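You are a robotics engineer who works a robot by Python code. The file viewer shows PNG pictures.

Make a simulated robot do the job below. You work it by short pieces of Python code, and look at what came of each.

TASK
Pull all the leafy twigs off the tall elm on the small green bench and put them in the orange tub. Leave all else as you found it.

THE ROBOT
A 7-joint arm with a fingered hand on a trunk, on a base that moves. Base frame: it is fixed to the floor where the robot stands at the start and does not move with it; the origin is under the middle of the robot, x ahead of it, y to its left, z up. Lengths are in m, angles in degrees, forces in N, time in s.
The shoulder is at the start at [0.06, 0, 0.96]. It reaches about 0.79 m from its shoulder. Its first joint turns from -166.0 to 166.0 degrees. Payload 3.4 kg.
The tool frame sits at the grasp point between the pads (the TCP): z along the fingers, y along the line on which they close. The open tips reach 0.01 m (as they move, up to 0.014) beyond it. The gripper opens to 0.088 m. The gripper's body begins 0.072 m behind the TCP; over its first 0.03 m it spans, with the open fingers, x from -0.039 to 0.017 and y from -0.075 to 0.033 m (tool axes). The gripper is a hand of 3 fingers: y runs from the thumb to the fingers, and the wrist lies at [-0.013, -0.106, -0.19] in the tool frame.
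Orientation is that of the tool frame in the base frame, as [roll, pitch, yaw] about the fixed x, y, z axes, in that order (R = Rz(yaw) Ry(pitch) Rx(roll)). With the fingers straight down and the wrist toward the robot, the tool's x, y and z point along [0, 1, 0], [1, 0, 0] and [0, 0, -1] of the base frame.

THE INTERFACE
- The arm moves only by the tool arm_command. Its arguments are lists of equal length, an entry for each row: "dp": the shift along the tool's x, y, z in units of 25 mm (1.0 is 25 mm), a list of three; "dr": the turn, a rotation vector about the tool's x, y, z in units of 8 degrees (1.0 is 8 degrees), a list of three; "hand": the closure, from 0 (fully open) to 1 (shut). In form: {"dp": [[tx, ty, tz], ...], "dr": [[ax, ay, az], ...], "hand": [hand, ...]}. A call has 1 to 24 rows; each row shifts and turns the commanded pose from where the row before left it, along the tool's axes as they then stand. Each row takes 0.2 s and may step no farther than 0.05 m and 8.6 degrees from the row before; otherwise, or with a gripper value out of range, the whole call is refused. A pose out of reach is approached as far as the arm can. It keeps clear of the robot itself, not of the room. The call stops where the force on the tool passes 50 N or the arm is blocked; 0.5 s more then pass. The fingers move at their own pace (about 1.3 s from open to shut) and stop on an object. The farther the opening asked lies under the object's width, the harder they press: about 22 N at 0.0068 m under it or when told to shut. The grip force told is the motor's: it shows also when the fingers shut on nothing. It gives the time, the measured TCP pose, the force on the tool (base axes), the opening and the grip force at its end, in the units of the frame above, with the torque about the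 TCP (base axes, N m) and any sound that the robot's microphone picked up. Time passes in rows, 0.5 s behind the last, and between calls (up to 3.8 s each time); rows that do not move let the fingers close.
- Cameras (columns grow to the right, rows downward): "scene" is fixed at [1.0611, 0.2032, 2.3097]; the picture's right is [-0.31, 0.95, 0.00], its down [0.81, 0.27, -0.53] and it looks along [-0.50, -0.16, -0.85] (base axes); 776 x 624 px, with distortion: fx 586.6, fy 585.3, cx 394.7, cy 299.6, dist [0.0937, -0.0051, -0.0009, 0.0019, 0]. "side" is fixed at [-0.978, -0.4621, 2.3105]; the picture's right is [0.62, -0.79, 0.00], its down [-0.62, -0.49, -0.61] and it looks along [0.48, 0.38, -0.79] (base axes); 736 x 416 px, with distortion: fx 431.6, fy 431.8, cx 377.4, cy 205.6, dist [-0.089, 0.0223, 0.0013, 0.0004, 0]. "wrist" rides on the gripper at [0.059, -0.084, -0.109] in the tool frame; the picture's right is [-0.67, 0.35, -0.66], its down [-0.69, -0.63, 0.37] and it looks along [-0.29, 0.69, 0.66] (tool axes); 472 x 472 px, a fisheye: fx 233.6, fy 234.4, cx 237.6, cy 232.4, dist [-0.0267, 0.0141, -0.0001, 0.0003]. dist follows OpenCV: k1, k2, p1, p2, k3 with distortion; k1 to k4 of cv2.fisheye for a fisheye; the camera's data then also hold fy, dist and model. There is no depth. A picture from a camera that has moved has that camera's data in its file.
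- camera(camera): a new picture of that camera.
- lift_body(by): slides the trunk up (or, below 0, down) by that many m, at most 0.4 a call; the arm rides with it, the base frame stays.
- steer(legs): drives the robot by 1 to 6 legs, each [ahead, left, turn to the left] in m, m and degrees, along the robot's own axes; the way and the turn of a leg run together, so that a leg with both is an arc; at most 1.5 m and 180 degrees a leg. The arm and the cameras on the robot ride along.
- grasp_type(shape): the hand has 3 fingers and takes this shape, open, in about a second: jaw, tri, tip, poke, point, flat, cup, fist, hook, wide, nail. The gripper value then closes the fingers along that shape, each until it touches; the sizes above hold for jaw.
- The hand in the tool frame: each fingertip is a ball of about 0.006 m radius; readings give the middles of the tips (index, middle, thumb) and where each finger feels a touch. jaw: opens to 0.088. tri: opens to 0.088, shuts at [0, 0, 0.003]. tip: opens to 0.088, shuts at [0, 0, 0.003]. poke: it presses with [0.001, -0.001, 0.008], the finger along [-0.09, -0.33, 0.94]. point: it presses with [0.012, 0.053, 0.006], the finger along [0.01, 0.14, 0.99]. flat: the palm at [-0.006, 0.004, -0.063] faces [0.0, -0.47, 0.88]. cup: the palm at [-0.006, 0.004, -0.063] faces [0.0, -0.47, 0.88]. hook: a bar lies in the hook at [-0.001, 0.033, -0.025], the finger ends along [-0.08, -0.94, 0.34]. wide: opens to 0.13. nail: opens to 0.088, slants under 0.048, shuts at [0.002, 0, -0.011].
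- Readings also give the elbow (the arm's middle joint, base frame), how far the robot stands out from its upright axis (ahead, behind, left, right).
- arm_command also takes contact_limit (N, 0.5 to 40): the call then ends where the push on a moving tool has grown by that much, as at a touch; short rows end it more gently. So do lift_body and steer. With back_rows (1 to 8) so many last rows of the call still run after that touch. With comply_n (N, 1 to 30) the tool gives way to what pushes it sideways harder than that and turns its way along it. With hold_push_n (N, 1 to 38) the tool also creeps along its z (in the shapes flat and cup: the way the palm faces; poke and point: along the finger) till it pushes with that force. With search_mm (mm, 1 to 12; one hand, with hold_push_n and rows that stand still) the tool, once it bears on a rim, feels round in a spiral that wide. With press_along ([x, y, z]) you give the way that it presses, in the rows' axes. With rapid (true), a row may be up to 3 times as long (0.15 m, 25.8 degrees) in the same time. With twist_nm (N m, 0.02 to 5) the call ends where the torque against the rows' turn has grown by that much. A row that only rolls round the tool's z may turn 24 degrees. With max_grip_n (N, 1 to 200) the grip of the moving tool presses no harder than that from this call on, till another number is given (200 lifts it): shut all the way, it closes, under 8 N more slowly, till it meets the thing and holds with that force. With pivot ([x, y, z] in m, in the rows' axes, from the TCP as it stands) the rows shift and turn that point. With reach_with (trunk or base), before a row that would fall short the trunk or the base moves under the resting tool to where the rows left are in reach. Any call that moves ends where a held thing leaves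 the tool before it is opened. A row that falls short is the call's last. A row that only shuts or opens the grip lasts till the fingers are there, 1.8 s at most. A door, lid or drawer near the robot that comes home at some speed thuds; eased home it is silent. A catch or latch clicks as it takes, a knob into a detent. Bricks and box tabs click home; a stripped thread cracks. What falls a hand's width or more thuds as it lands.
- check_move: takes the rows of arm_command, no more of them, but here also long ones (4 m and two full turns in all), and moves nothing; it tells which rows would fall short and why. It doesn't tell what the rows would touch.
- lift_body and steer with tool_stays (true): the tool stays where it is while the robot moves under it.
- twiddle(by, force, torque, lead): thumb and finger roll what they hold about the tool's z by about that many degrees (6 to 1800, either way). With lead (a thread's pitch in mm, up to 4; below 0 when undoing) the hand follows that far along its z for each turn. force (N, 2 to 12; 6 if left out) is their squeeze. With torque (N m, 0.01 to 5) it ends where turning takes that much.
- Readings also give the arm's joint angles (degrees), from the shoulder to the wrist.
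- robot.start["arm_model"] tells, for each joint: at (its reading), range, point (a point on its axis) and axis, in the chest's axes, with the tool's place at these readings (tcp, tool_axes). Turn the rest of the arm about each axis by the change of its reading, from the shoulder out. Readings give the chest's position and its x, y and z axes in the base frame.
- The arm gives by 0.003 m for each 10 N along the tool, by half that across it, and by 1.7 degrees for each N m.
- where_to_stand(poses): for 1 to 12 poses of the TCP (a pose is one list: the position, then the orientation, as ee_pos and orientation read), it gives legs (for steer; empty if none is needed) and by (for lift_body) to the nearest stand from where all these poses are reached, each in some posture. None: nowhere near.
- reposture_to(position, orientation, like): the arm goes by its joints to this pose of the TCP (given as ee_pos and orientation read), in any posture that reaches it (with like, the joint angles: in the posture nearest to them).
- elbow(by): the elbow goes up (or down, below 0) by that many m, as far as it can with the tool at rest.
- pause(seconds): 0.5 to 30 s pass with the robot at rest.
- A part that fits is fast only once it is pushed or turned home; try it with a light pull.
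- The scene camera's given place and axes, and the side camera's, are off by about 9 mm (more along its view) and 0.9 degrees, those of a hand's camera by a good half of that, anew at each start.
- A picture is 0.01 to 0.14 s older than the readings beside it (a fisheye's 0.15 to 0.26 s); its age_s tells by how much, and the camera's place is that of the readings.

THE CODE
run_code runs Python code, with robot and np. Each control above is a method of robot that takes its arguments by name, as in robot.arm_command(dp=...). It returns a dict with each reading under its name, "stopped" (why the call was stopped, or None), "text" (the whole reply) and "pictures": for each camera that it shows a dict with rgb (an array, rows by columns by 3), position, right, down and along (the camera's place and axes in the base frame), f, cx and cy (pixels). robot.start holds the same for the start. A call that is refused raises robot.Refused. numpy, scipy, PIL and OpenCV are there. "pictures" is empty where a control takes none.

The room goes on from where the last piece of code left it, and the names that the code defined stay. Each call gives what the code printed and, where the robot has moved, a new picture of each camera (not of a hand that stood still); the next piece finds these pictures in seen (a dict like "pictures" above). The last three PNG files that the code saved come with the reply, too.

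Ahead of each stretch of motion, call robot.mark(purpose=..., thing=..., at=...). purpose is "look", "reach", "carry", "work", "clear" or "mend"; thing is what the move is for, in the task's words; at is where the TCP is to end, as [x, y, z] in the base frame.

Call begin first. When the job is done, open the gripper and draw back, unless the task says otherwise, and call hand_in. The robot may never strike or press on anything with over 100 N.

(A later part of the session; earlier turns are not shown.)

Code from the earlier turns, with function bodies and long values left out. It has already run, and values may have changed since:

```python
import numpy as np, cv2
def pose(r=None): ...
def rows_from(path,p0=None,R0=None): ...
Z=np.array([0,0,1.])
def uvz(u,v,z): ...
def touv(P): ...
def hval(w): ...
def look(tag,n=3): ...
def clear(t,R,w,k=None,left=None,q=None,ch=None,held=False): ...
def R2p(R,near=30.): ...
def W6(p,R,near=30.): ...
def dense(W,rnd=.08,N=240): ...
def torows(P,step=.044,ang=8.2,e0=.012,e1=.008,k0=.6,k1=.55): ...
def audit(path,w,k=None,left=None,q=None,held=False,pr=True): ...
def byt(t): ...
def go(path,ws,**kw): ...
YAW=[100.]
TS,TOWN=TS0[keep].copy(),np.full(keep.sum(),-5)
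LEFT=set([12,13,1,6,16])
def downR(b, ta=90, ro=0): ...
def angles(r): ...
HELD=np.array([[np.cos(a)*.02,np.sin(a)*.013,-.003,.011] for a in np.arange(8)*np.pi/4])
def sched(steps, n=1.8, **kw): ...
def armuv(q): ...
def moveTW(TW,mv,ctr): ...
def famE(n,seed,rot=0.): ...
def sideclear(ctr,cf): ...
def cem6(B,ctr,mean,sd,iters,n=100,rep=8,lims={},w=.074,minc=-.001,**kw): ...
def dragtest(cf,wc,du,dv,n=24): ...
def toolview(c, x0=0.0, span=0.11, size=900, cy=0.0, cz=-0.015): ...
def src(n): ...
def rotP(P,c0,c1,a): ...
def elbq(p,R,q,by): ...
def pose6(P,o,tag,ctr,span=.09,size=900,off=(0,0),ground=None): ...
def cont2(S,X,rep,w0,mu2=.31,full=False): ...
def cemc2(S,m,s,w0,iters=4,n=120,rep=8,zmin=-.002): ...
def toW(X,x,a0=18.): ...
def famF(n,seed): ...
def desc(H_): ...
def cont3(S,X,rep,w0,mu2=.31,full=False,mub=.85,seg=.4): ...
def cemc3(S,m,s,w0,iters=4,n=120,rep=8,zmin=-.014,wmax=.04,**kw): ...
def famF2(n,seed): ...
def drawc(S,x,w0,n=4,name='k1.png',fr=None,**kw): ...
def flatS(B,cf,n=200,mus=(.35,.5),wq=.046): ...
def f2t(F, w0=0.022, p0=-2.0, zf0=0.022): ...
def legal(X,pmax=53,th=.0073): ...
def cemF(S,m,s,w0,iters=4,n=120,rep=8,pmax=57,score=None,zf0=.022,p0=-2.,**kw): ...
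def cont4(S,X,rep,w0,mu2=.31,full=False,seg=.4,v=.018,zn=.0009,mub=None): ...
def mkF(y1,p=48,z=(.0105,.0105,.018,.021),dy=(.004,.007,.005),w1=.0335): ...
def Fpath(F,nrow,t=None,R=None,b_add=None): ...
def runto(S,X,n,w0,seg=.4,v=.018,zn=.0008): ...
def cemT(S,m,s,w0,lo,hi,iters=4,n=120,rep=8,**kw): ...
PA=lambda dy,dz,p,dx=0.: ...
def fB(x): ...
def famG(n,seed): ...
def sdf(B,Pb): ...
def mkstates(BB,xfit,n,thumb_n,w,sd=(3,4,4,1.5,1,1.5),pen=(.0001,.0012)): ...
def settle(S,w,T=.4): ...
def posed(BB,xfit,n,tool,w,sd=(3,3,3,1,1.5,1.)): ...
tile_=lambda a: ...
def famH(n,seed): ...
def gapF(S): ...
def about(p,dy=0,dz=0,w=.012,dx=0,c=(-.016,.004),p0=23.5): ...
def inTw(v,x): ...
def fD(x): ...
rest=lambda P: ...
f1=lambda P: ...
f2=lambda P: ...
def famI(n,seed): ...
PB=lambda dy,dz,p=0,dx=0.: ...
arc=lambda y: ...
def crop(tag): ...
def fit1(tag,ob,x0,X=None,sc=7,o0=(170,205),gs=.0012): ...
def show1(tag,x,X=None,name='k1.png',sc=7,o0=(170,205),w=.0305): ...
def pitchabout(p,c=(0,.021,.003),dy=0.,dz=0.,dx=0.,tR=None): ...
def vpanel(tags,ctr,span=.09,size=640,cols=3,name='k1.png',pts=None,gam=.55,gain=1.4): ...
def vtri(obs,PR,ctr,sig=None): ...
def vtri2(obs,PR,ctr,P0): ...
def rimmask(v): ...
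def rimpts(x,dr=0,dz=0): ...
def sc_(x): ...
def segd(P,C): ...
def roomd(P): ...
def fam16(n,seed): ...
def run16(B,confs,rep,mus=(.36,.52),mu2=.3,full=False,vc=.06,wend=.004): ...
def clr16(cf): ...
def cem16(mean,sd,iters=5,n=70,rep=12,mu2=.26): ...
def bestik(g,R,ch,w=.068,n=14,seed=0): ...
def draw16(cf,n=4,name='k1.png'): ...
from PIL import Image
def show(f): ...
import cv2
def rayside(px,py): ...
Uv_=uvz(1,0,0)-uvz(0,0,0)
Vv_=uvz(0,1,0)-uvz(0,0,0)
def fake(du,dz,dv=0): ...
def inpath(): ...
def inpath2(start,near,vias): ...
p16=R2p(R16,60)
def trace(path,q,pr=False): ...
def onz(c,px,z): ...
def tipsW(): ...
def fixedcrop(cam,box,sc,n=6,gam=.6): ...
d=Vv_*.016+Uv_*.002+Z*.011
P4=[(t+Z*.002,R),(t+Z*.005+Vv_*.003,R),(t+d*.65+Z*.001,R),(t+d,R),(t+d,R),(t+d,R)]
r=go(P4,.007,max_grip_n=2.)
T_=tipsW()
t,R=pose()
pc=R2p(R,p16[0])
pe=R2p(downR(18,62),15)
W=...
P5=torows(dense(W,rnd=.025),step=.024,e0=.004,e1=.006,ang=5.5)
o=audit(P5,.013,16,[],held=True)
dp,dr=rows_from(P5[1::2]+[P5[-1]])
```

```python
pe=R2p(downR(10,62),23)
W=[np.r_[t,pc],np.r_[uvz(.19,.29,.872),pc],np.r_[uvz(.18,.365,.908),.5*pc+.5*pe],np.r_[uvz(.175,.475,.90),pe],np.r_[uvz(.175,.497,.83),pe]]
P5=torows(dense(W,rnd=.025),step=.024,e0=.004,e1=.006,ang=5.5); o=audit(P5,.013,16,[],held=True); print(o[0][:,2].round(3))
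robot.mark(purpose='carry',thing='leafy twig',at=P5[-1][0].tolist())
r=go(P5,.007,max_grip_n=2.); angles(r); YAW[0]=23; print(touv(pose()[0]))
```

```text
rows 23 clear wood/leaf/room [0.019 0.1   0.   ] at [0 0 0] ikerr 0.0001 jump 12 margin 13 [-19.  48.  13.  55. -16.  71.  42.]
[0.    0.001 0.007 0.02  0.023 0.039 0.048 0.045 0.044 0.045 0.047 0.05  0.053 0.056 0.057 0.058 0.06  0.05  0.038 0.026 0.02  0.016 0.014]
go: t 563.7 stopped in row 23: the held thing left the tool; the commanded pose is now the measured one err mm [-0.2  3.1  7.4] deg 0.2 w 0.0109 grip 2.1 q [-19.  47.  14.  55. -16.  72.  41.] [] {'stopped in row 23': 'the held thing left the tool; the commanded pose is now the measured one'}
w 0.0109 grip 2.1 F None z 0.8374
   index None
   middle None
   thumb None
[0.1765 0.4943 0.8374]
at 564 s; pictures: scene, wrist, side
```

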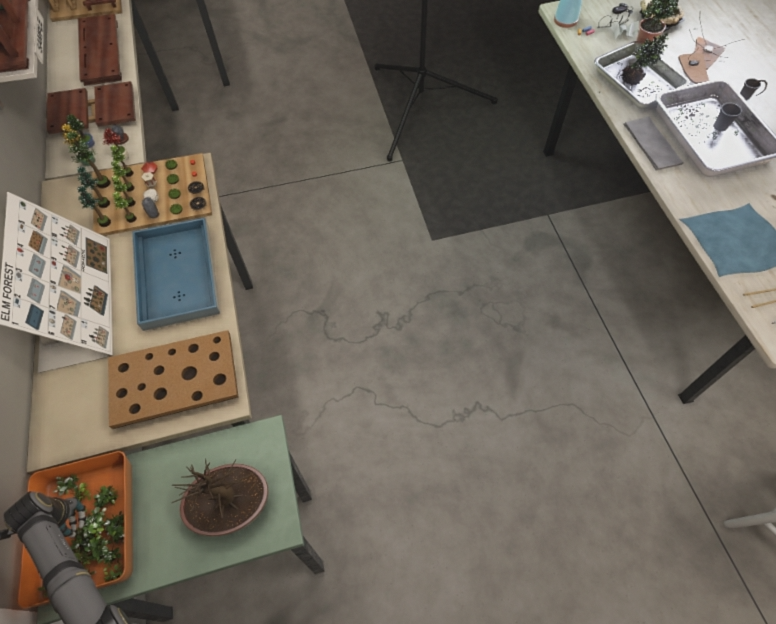

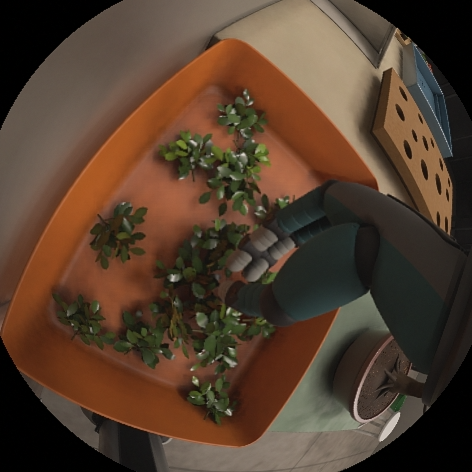

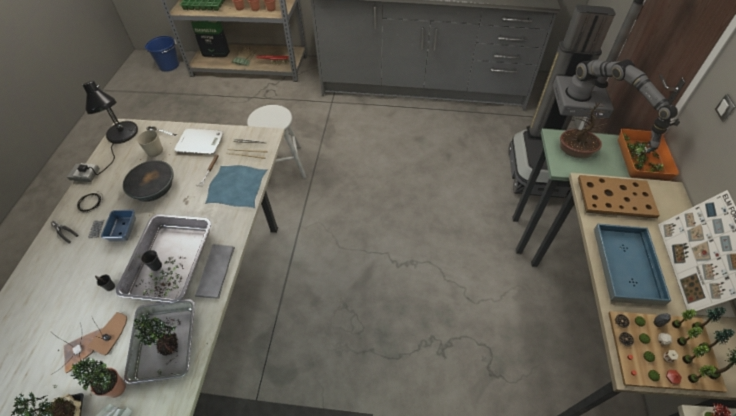

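```python
LEFT.discard(16) if isinstance(LEFT,set) else LEFT.remove(16)
t,R=pose(); pe2=R2p(downR(10,66),23)
W=[W6(t,R,23),W6(t+Z*.08-Vv_*.015,R,23),np.r_[uvz(.29,.40,1.03),pe2]]
P6=torows(dense(W,rnd=.04),step=.04,e0=.01,e1=.012); w6=np.minimum(.088,np.linspace(.02,.11,len(P6)))
o=audit(P6,w6,None,[]); print(o[0].round(3).T, armuv(o[3])[[3,5]])
if o[0][1:,2].min()>.012 and o[0][:,0].min()>.04 and o[1]<.001:
    robot.mark(purpose='clear',thing='orange tub',at=P6[-1][0].tolist())
    r=go(P6+[P6[-1]],list(w6)+[.088],max_grip_n=20)
```

```text
rows 9 clear wood/leaf/room [0.1   0.1   0.019] at [0 0 0] ikerr 0.0001 jump 8 margin 31 [-8.  6. 15. 79. -9. 84. 33.]
[[0.1   0.1   0.1   0.1   0.1   0.1   0.1   0.1   0.1  ]
 [0.1   0.1   0.1   0.1   0.1   0.1   0.1   0.1   0.1  ]
 [0.019 0.023 0.032 0.046 0.061 0.077 0.093 0.103 0.109]] [[0.595 0.274 1.187]
 [0.311 0.391 1.246]]
go: t 566.4 None err mm [-0.7  0.4  0.4] deg 0.4 w 0.0878 grip 0.0 q [-9.  7. 14. 78. -8. 84. 32.] [] {}
at 566 s; pictures: scene, wrist, side
```

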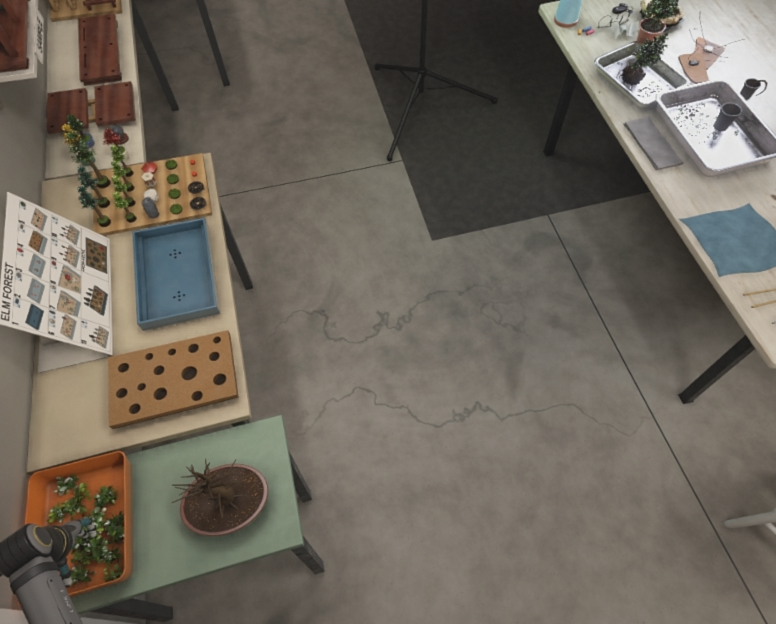

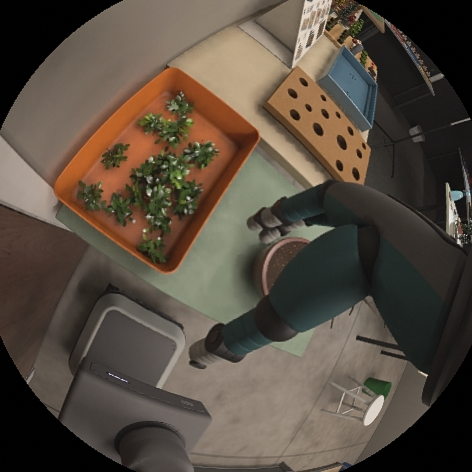

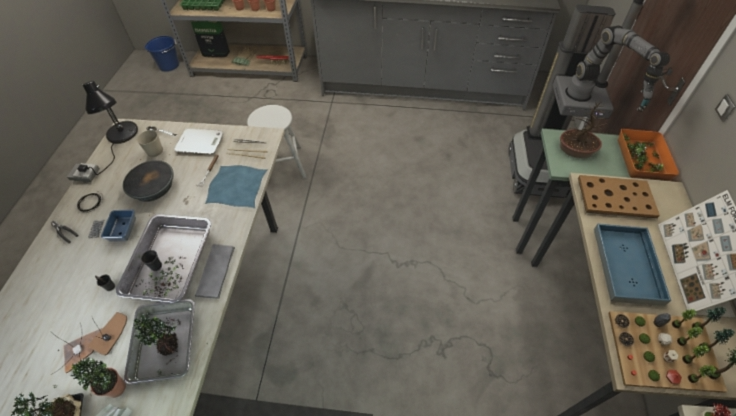

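```python
S=robot.start['pictures']; out=[]
N={c:np.mean([robot.camera(camera=c)['pictures'][c]['rgb'].astype(float) for _ in range(5)],0) for c in ('scene','side')}
def g_(A): return Image.fromarray(np.clip(255*(A/255.)**.7,0,255).astype(np.uint8))
box=(0,320,340,624); a=g_(S['scene']['rgb'].astype(float)).crop(box).resize((1020,912),Image.LANCZOS); b=g_(N['scene']).crop(box).resize((1020,912),Image.LANCZOS)
im=Image.new('RGB',(2040,912)); im.paste(a,(0,0)); im.paste(b,(1020,0)); im.save('k1.png')
D=[]
for c in ('scene','side'):
    A=cv2.GaussianBlur(S[c]['rgb'].astype(np.float32),(0,0),1.); B=cv2.GaussianBlur(N[c].astype(np.float32),(0,0),1.); B*=np.median(A,(0,1))/np.median(B,(0,1))
    d=np.clip(np.abs(A-B).max(2)*5,0,255).astype(np.uint8); D.append(Image.fromarray(d))
im=Image.new('L',(776+736,624)); im.paste(D[0],(0,0)); im.paste(D[1],(776,0)); im.save('k2.png')
c=look('final',5); g_(c['rgb'].astype(float)).resize((1416,1416),Image.LANCZOS).save('k3.png')
```

```text
at 566 s; pictures: k2.png, k3.png
```

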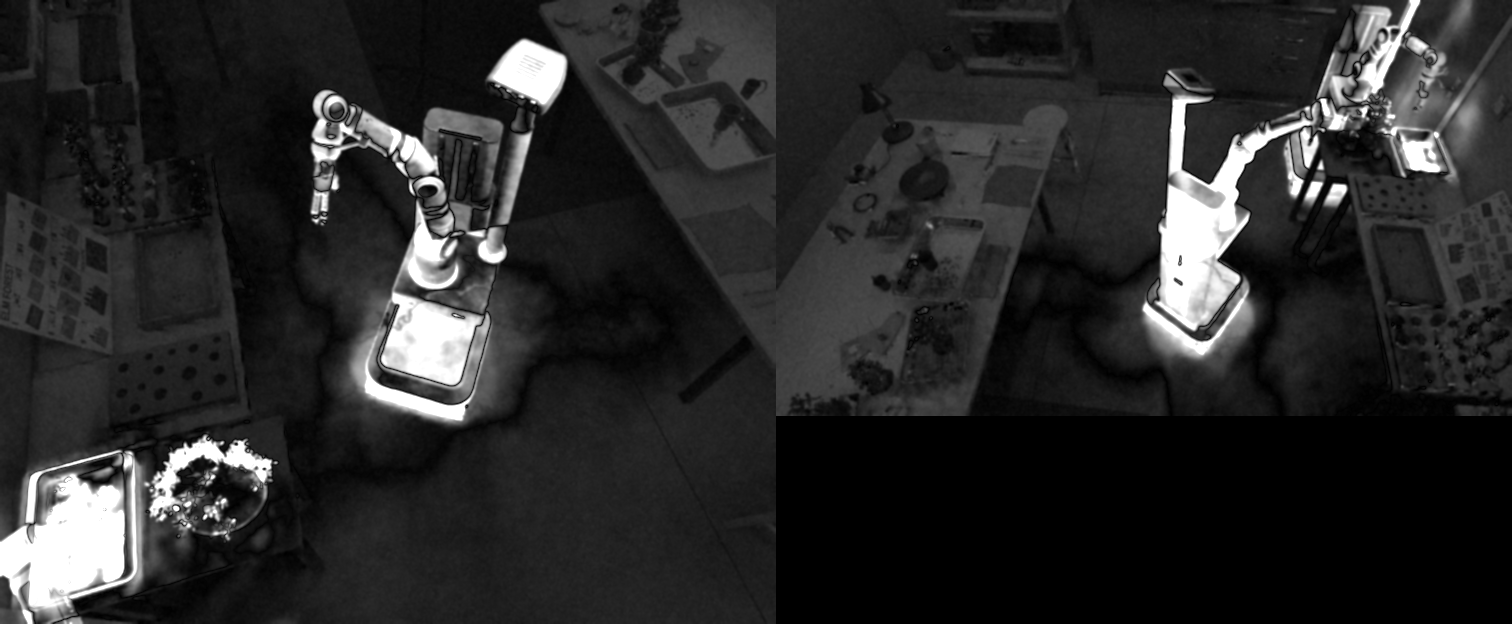

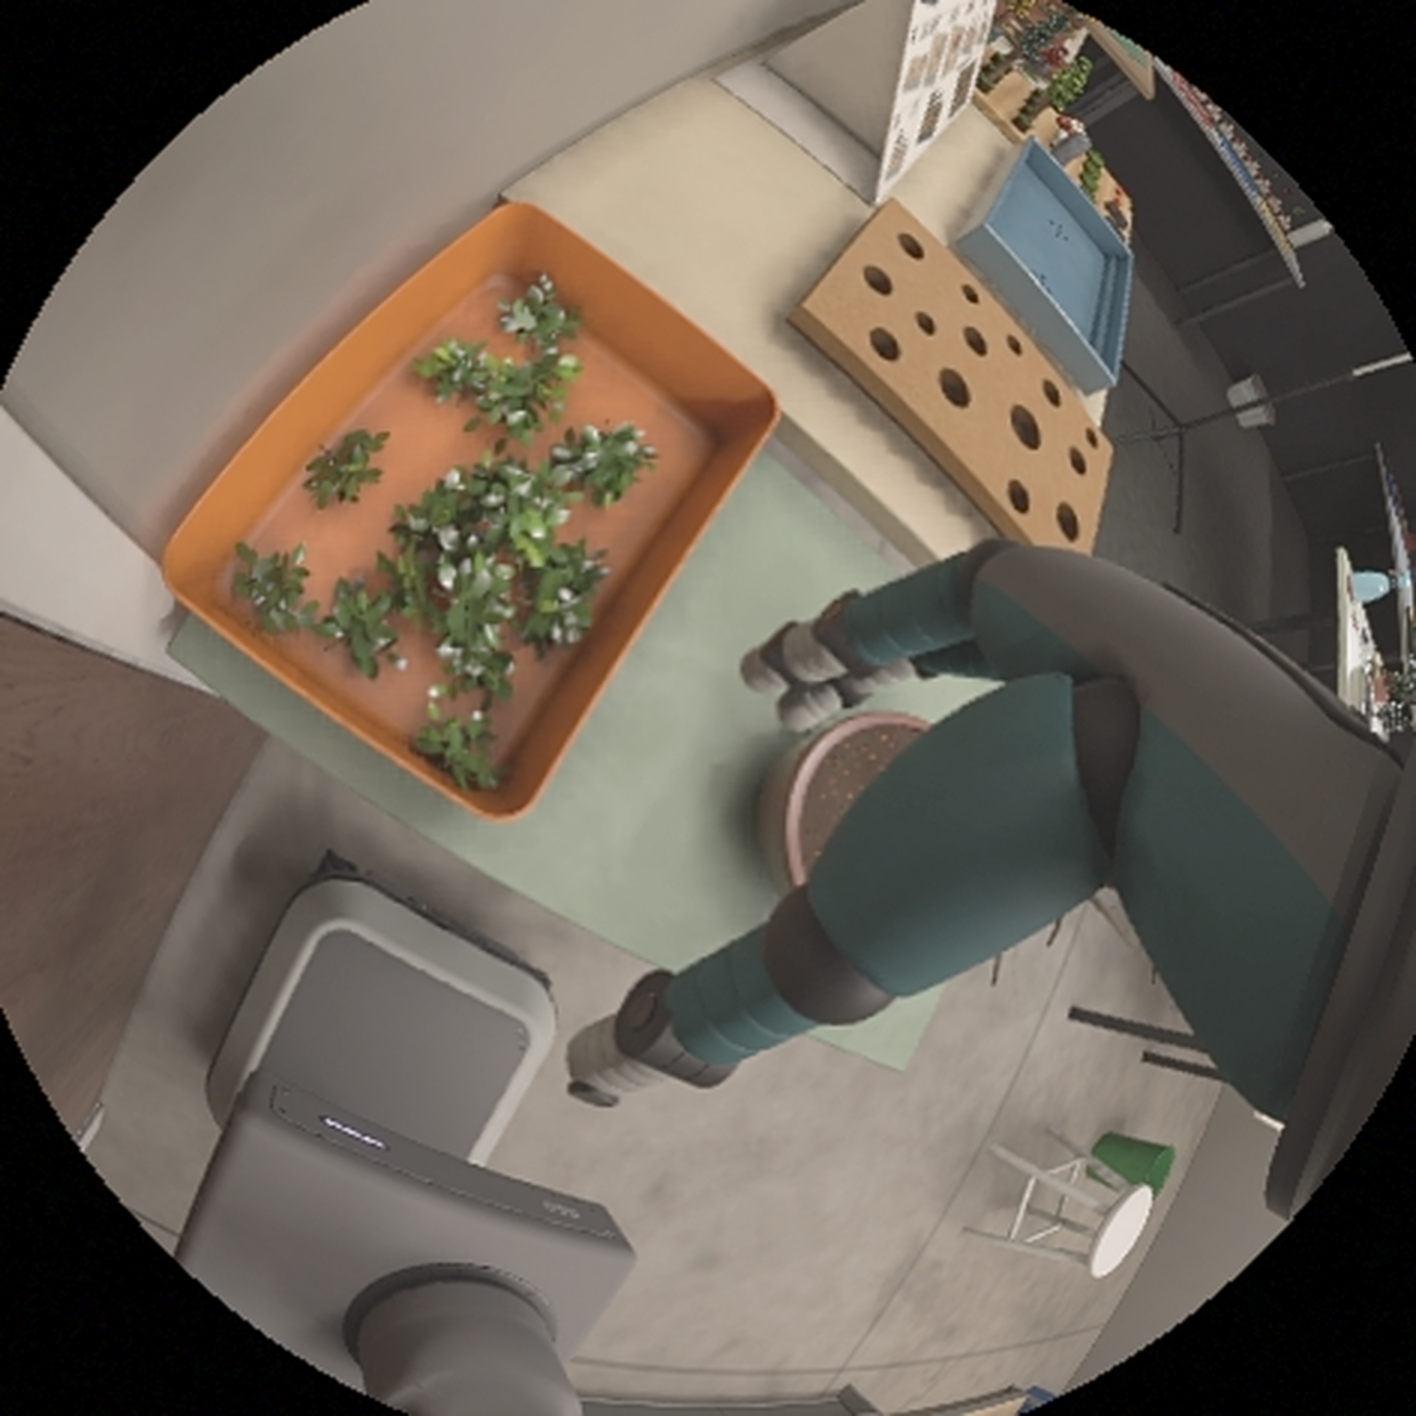

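```python
box=(0,400,340,624); a=g_(S['scene']['rgb'].astype(float)).crop(box).resize((1360,896),Image.LANCZOS); b=g_(N['scene']).crop(box).resize((1360,896),Image.LANCZOS)
a.save('k1.png'); b.save('k2.png')
c=byt('t16_1'); g_(c['rgb'].astype(float)).crop((30,250,400,472)).resize((1480,888),Image.LANCZOS).rotate(90,expand=True).save('k3.png')
```

```text
at 566 s; pictures: k1.png, k2.png, k3.png
```

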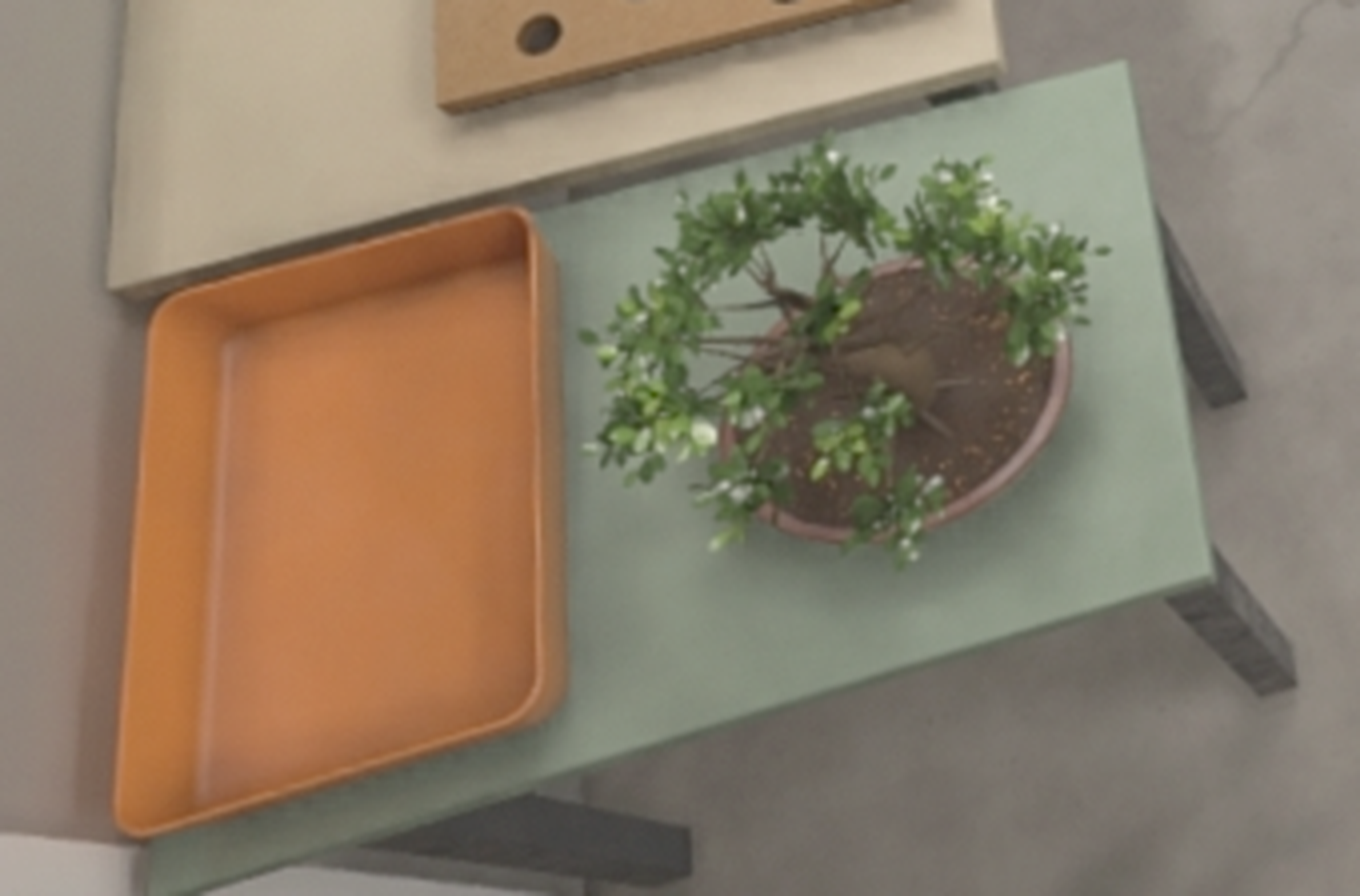

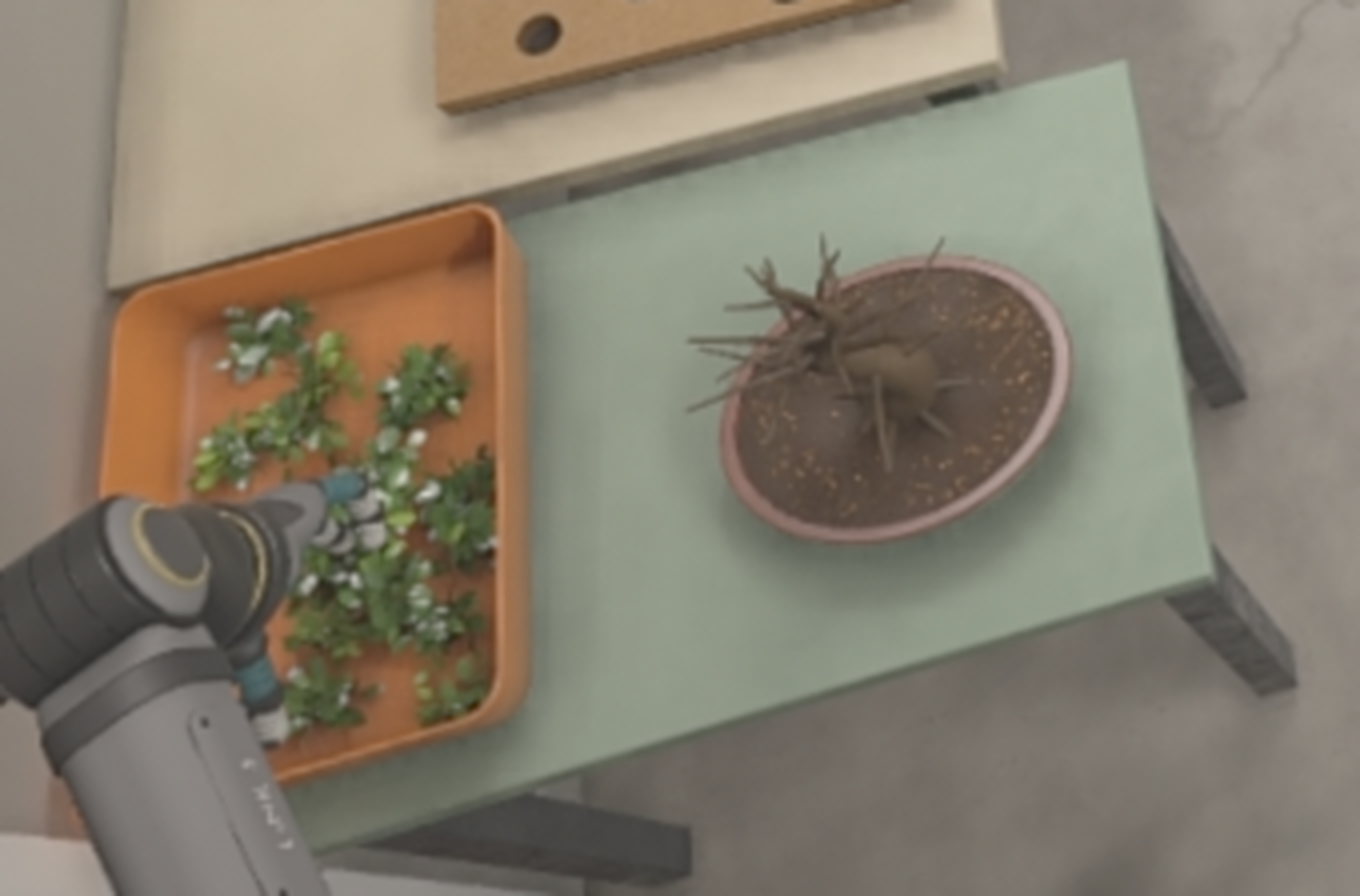

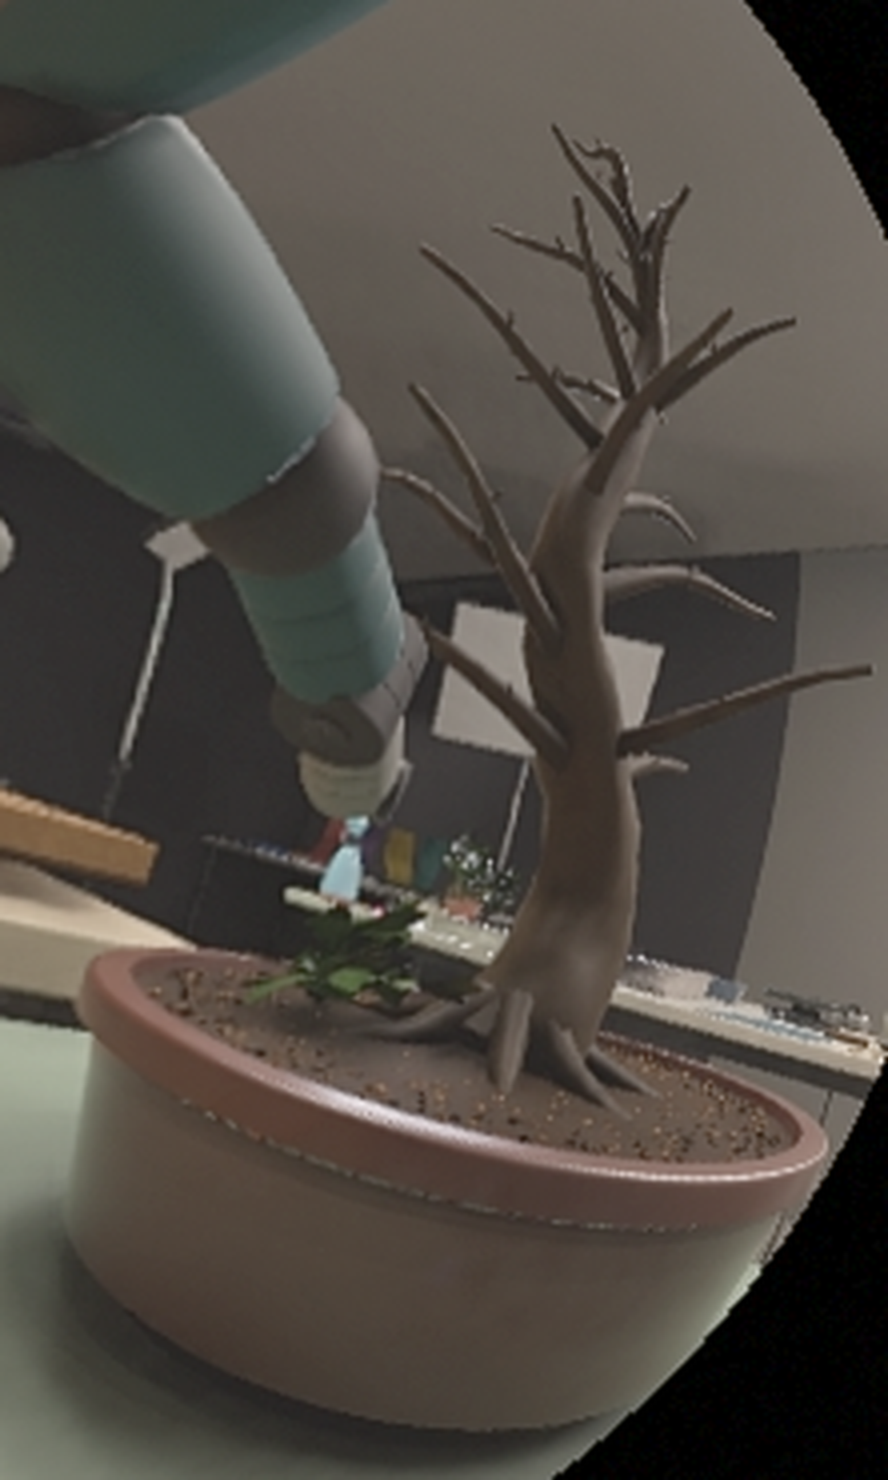

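Request:
hand_in()

```text
Handed in.
```

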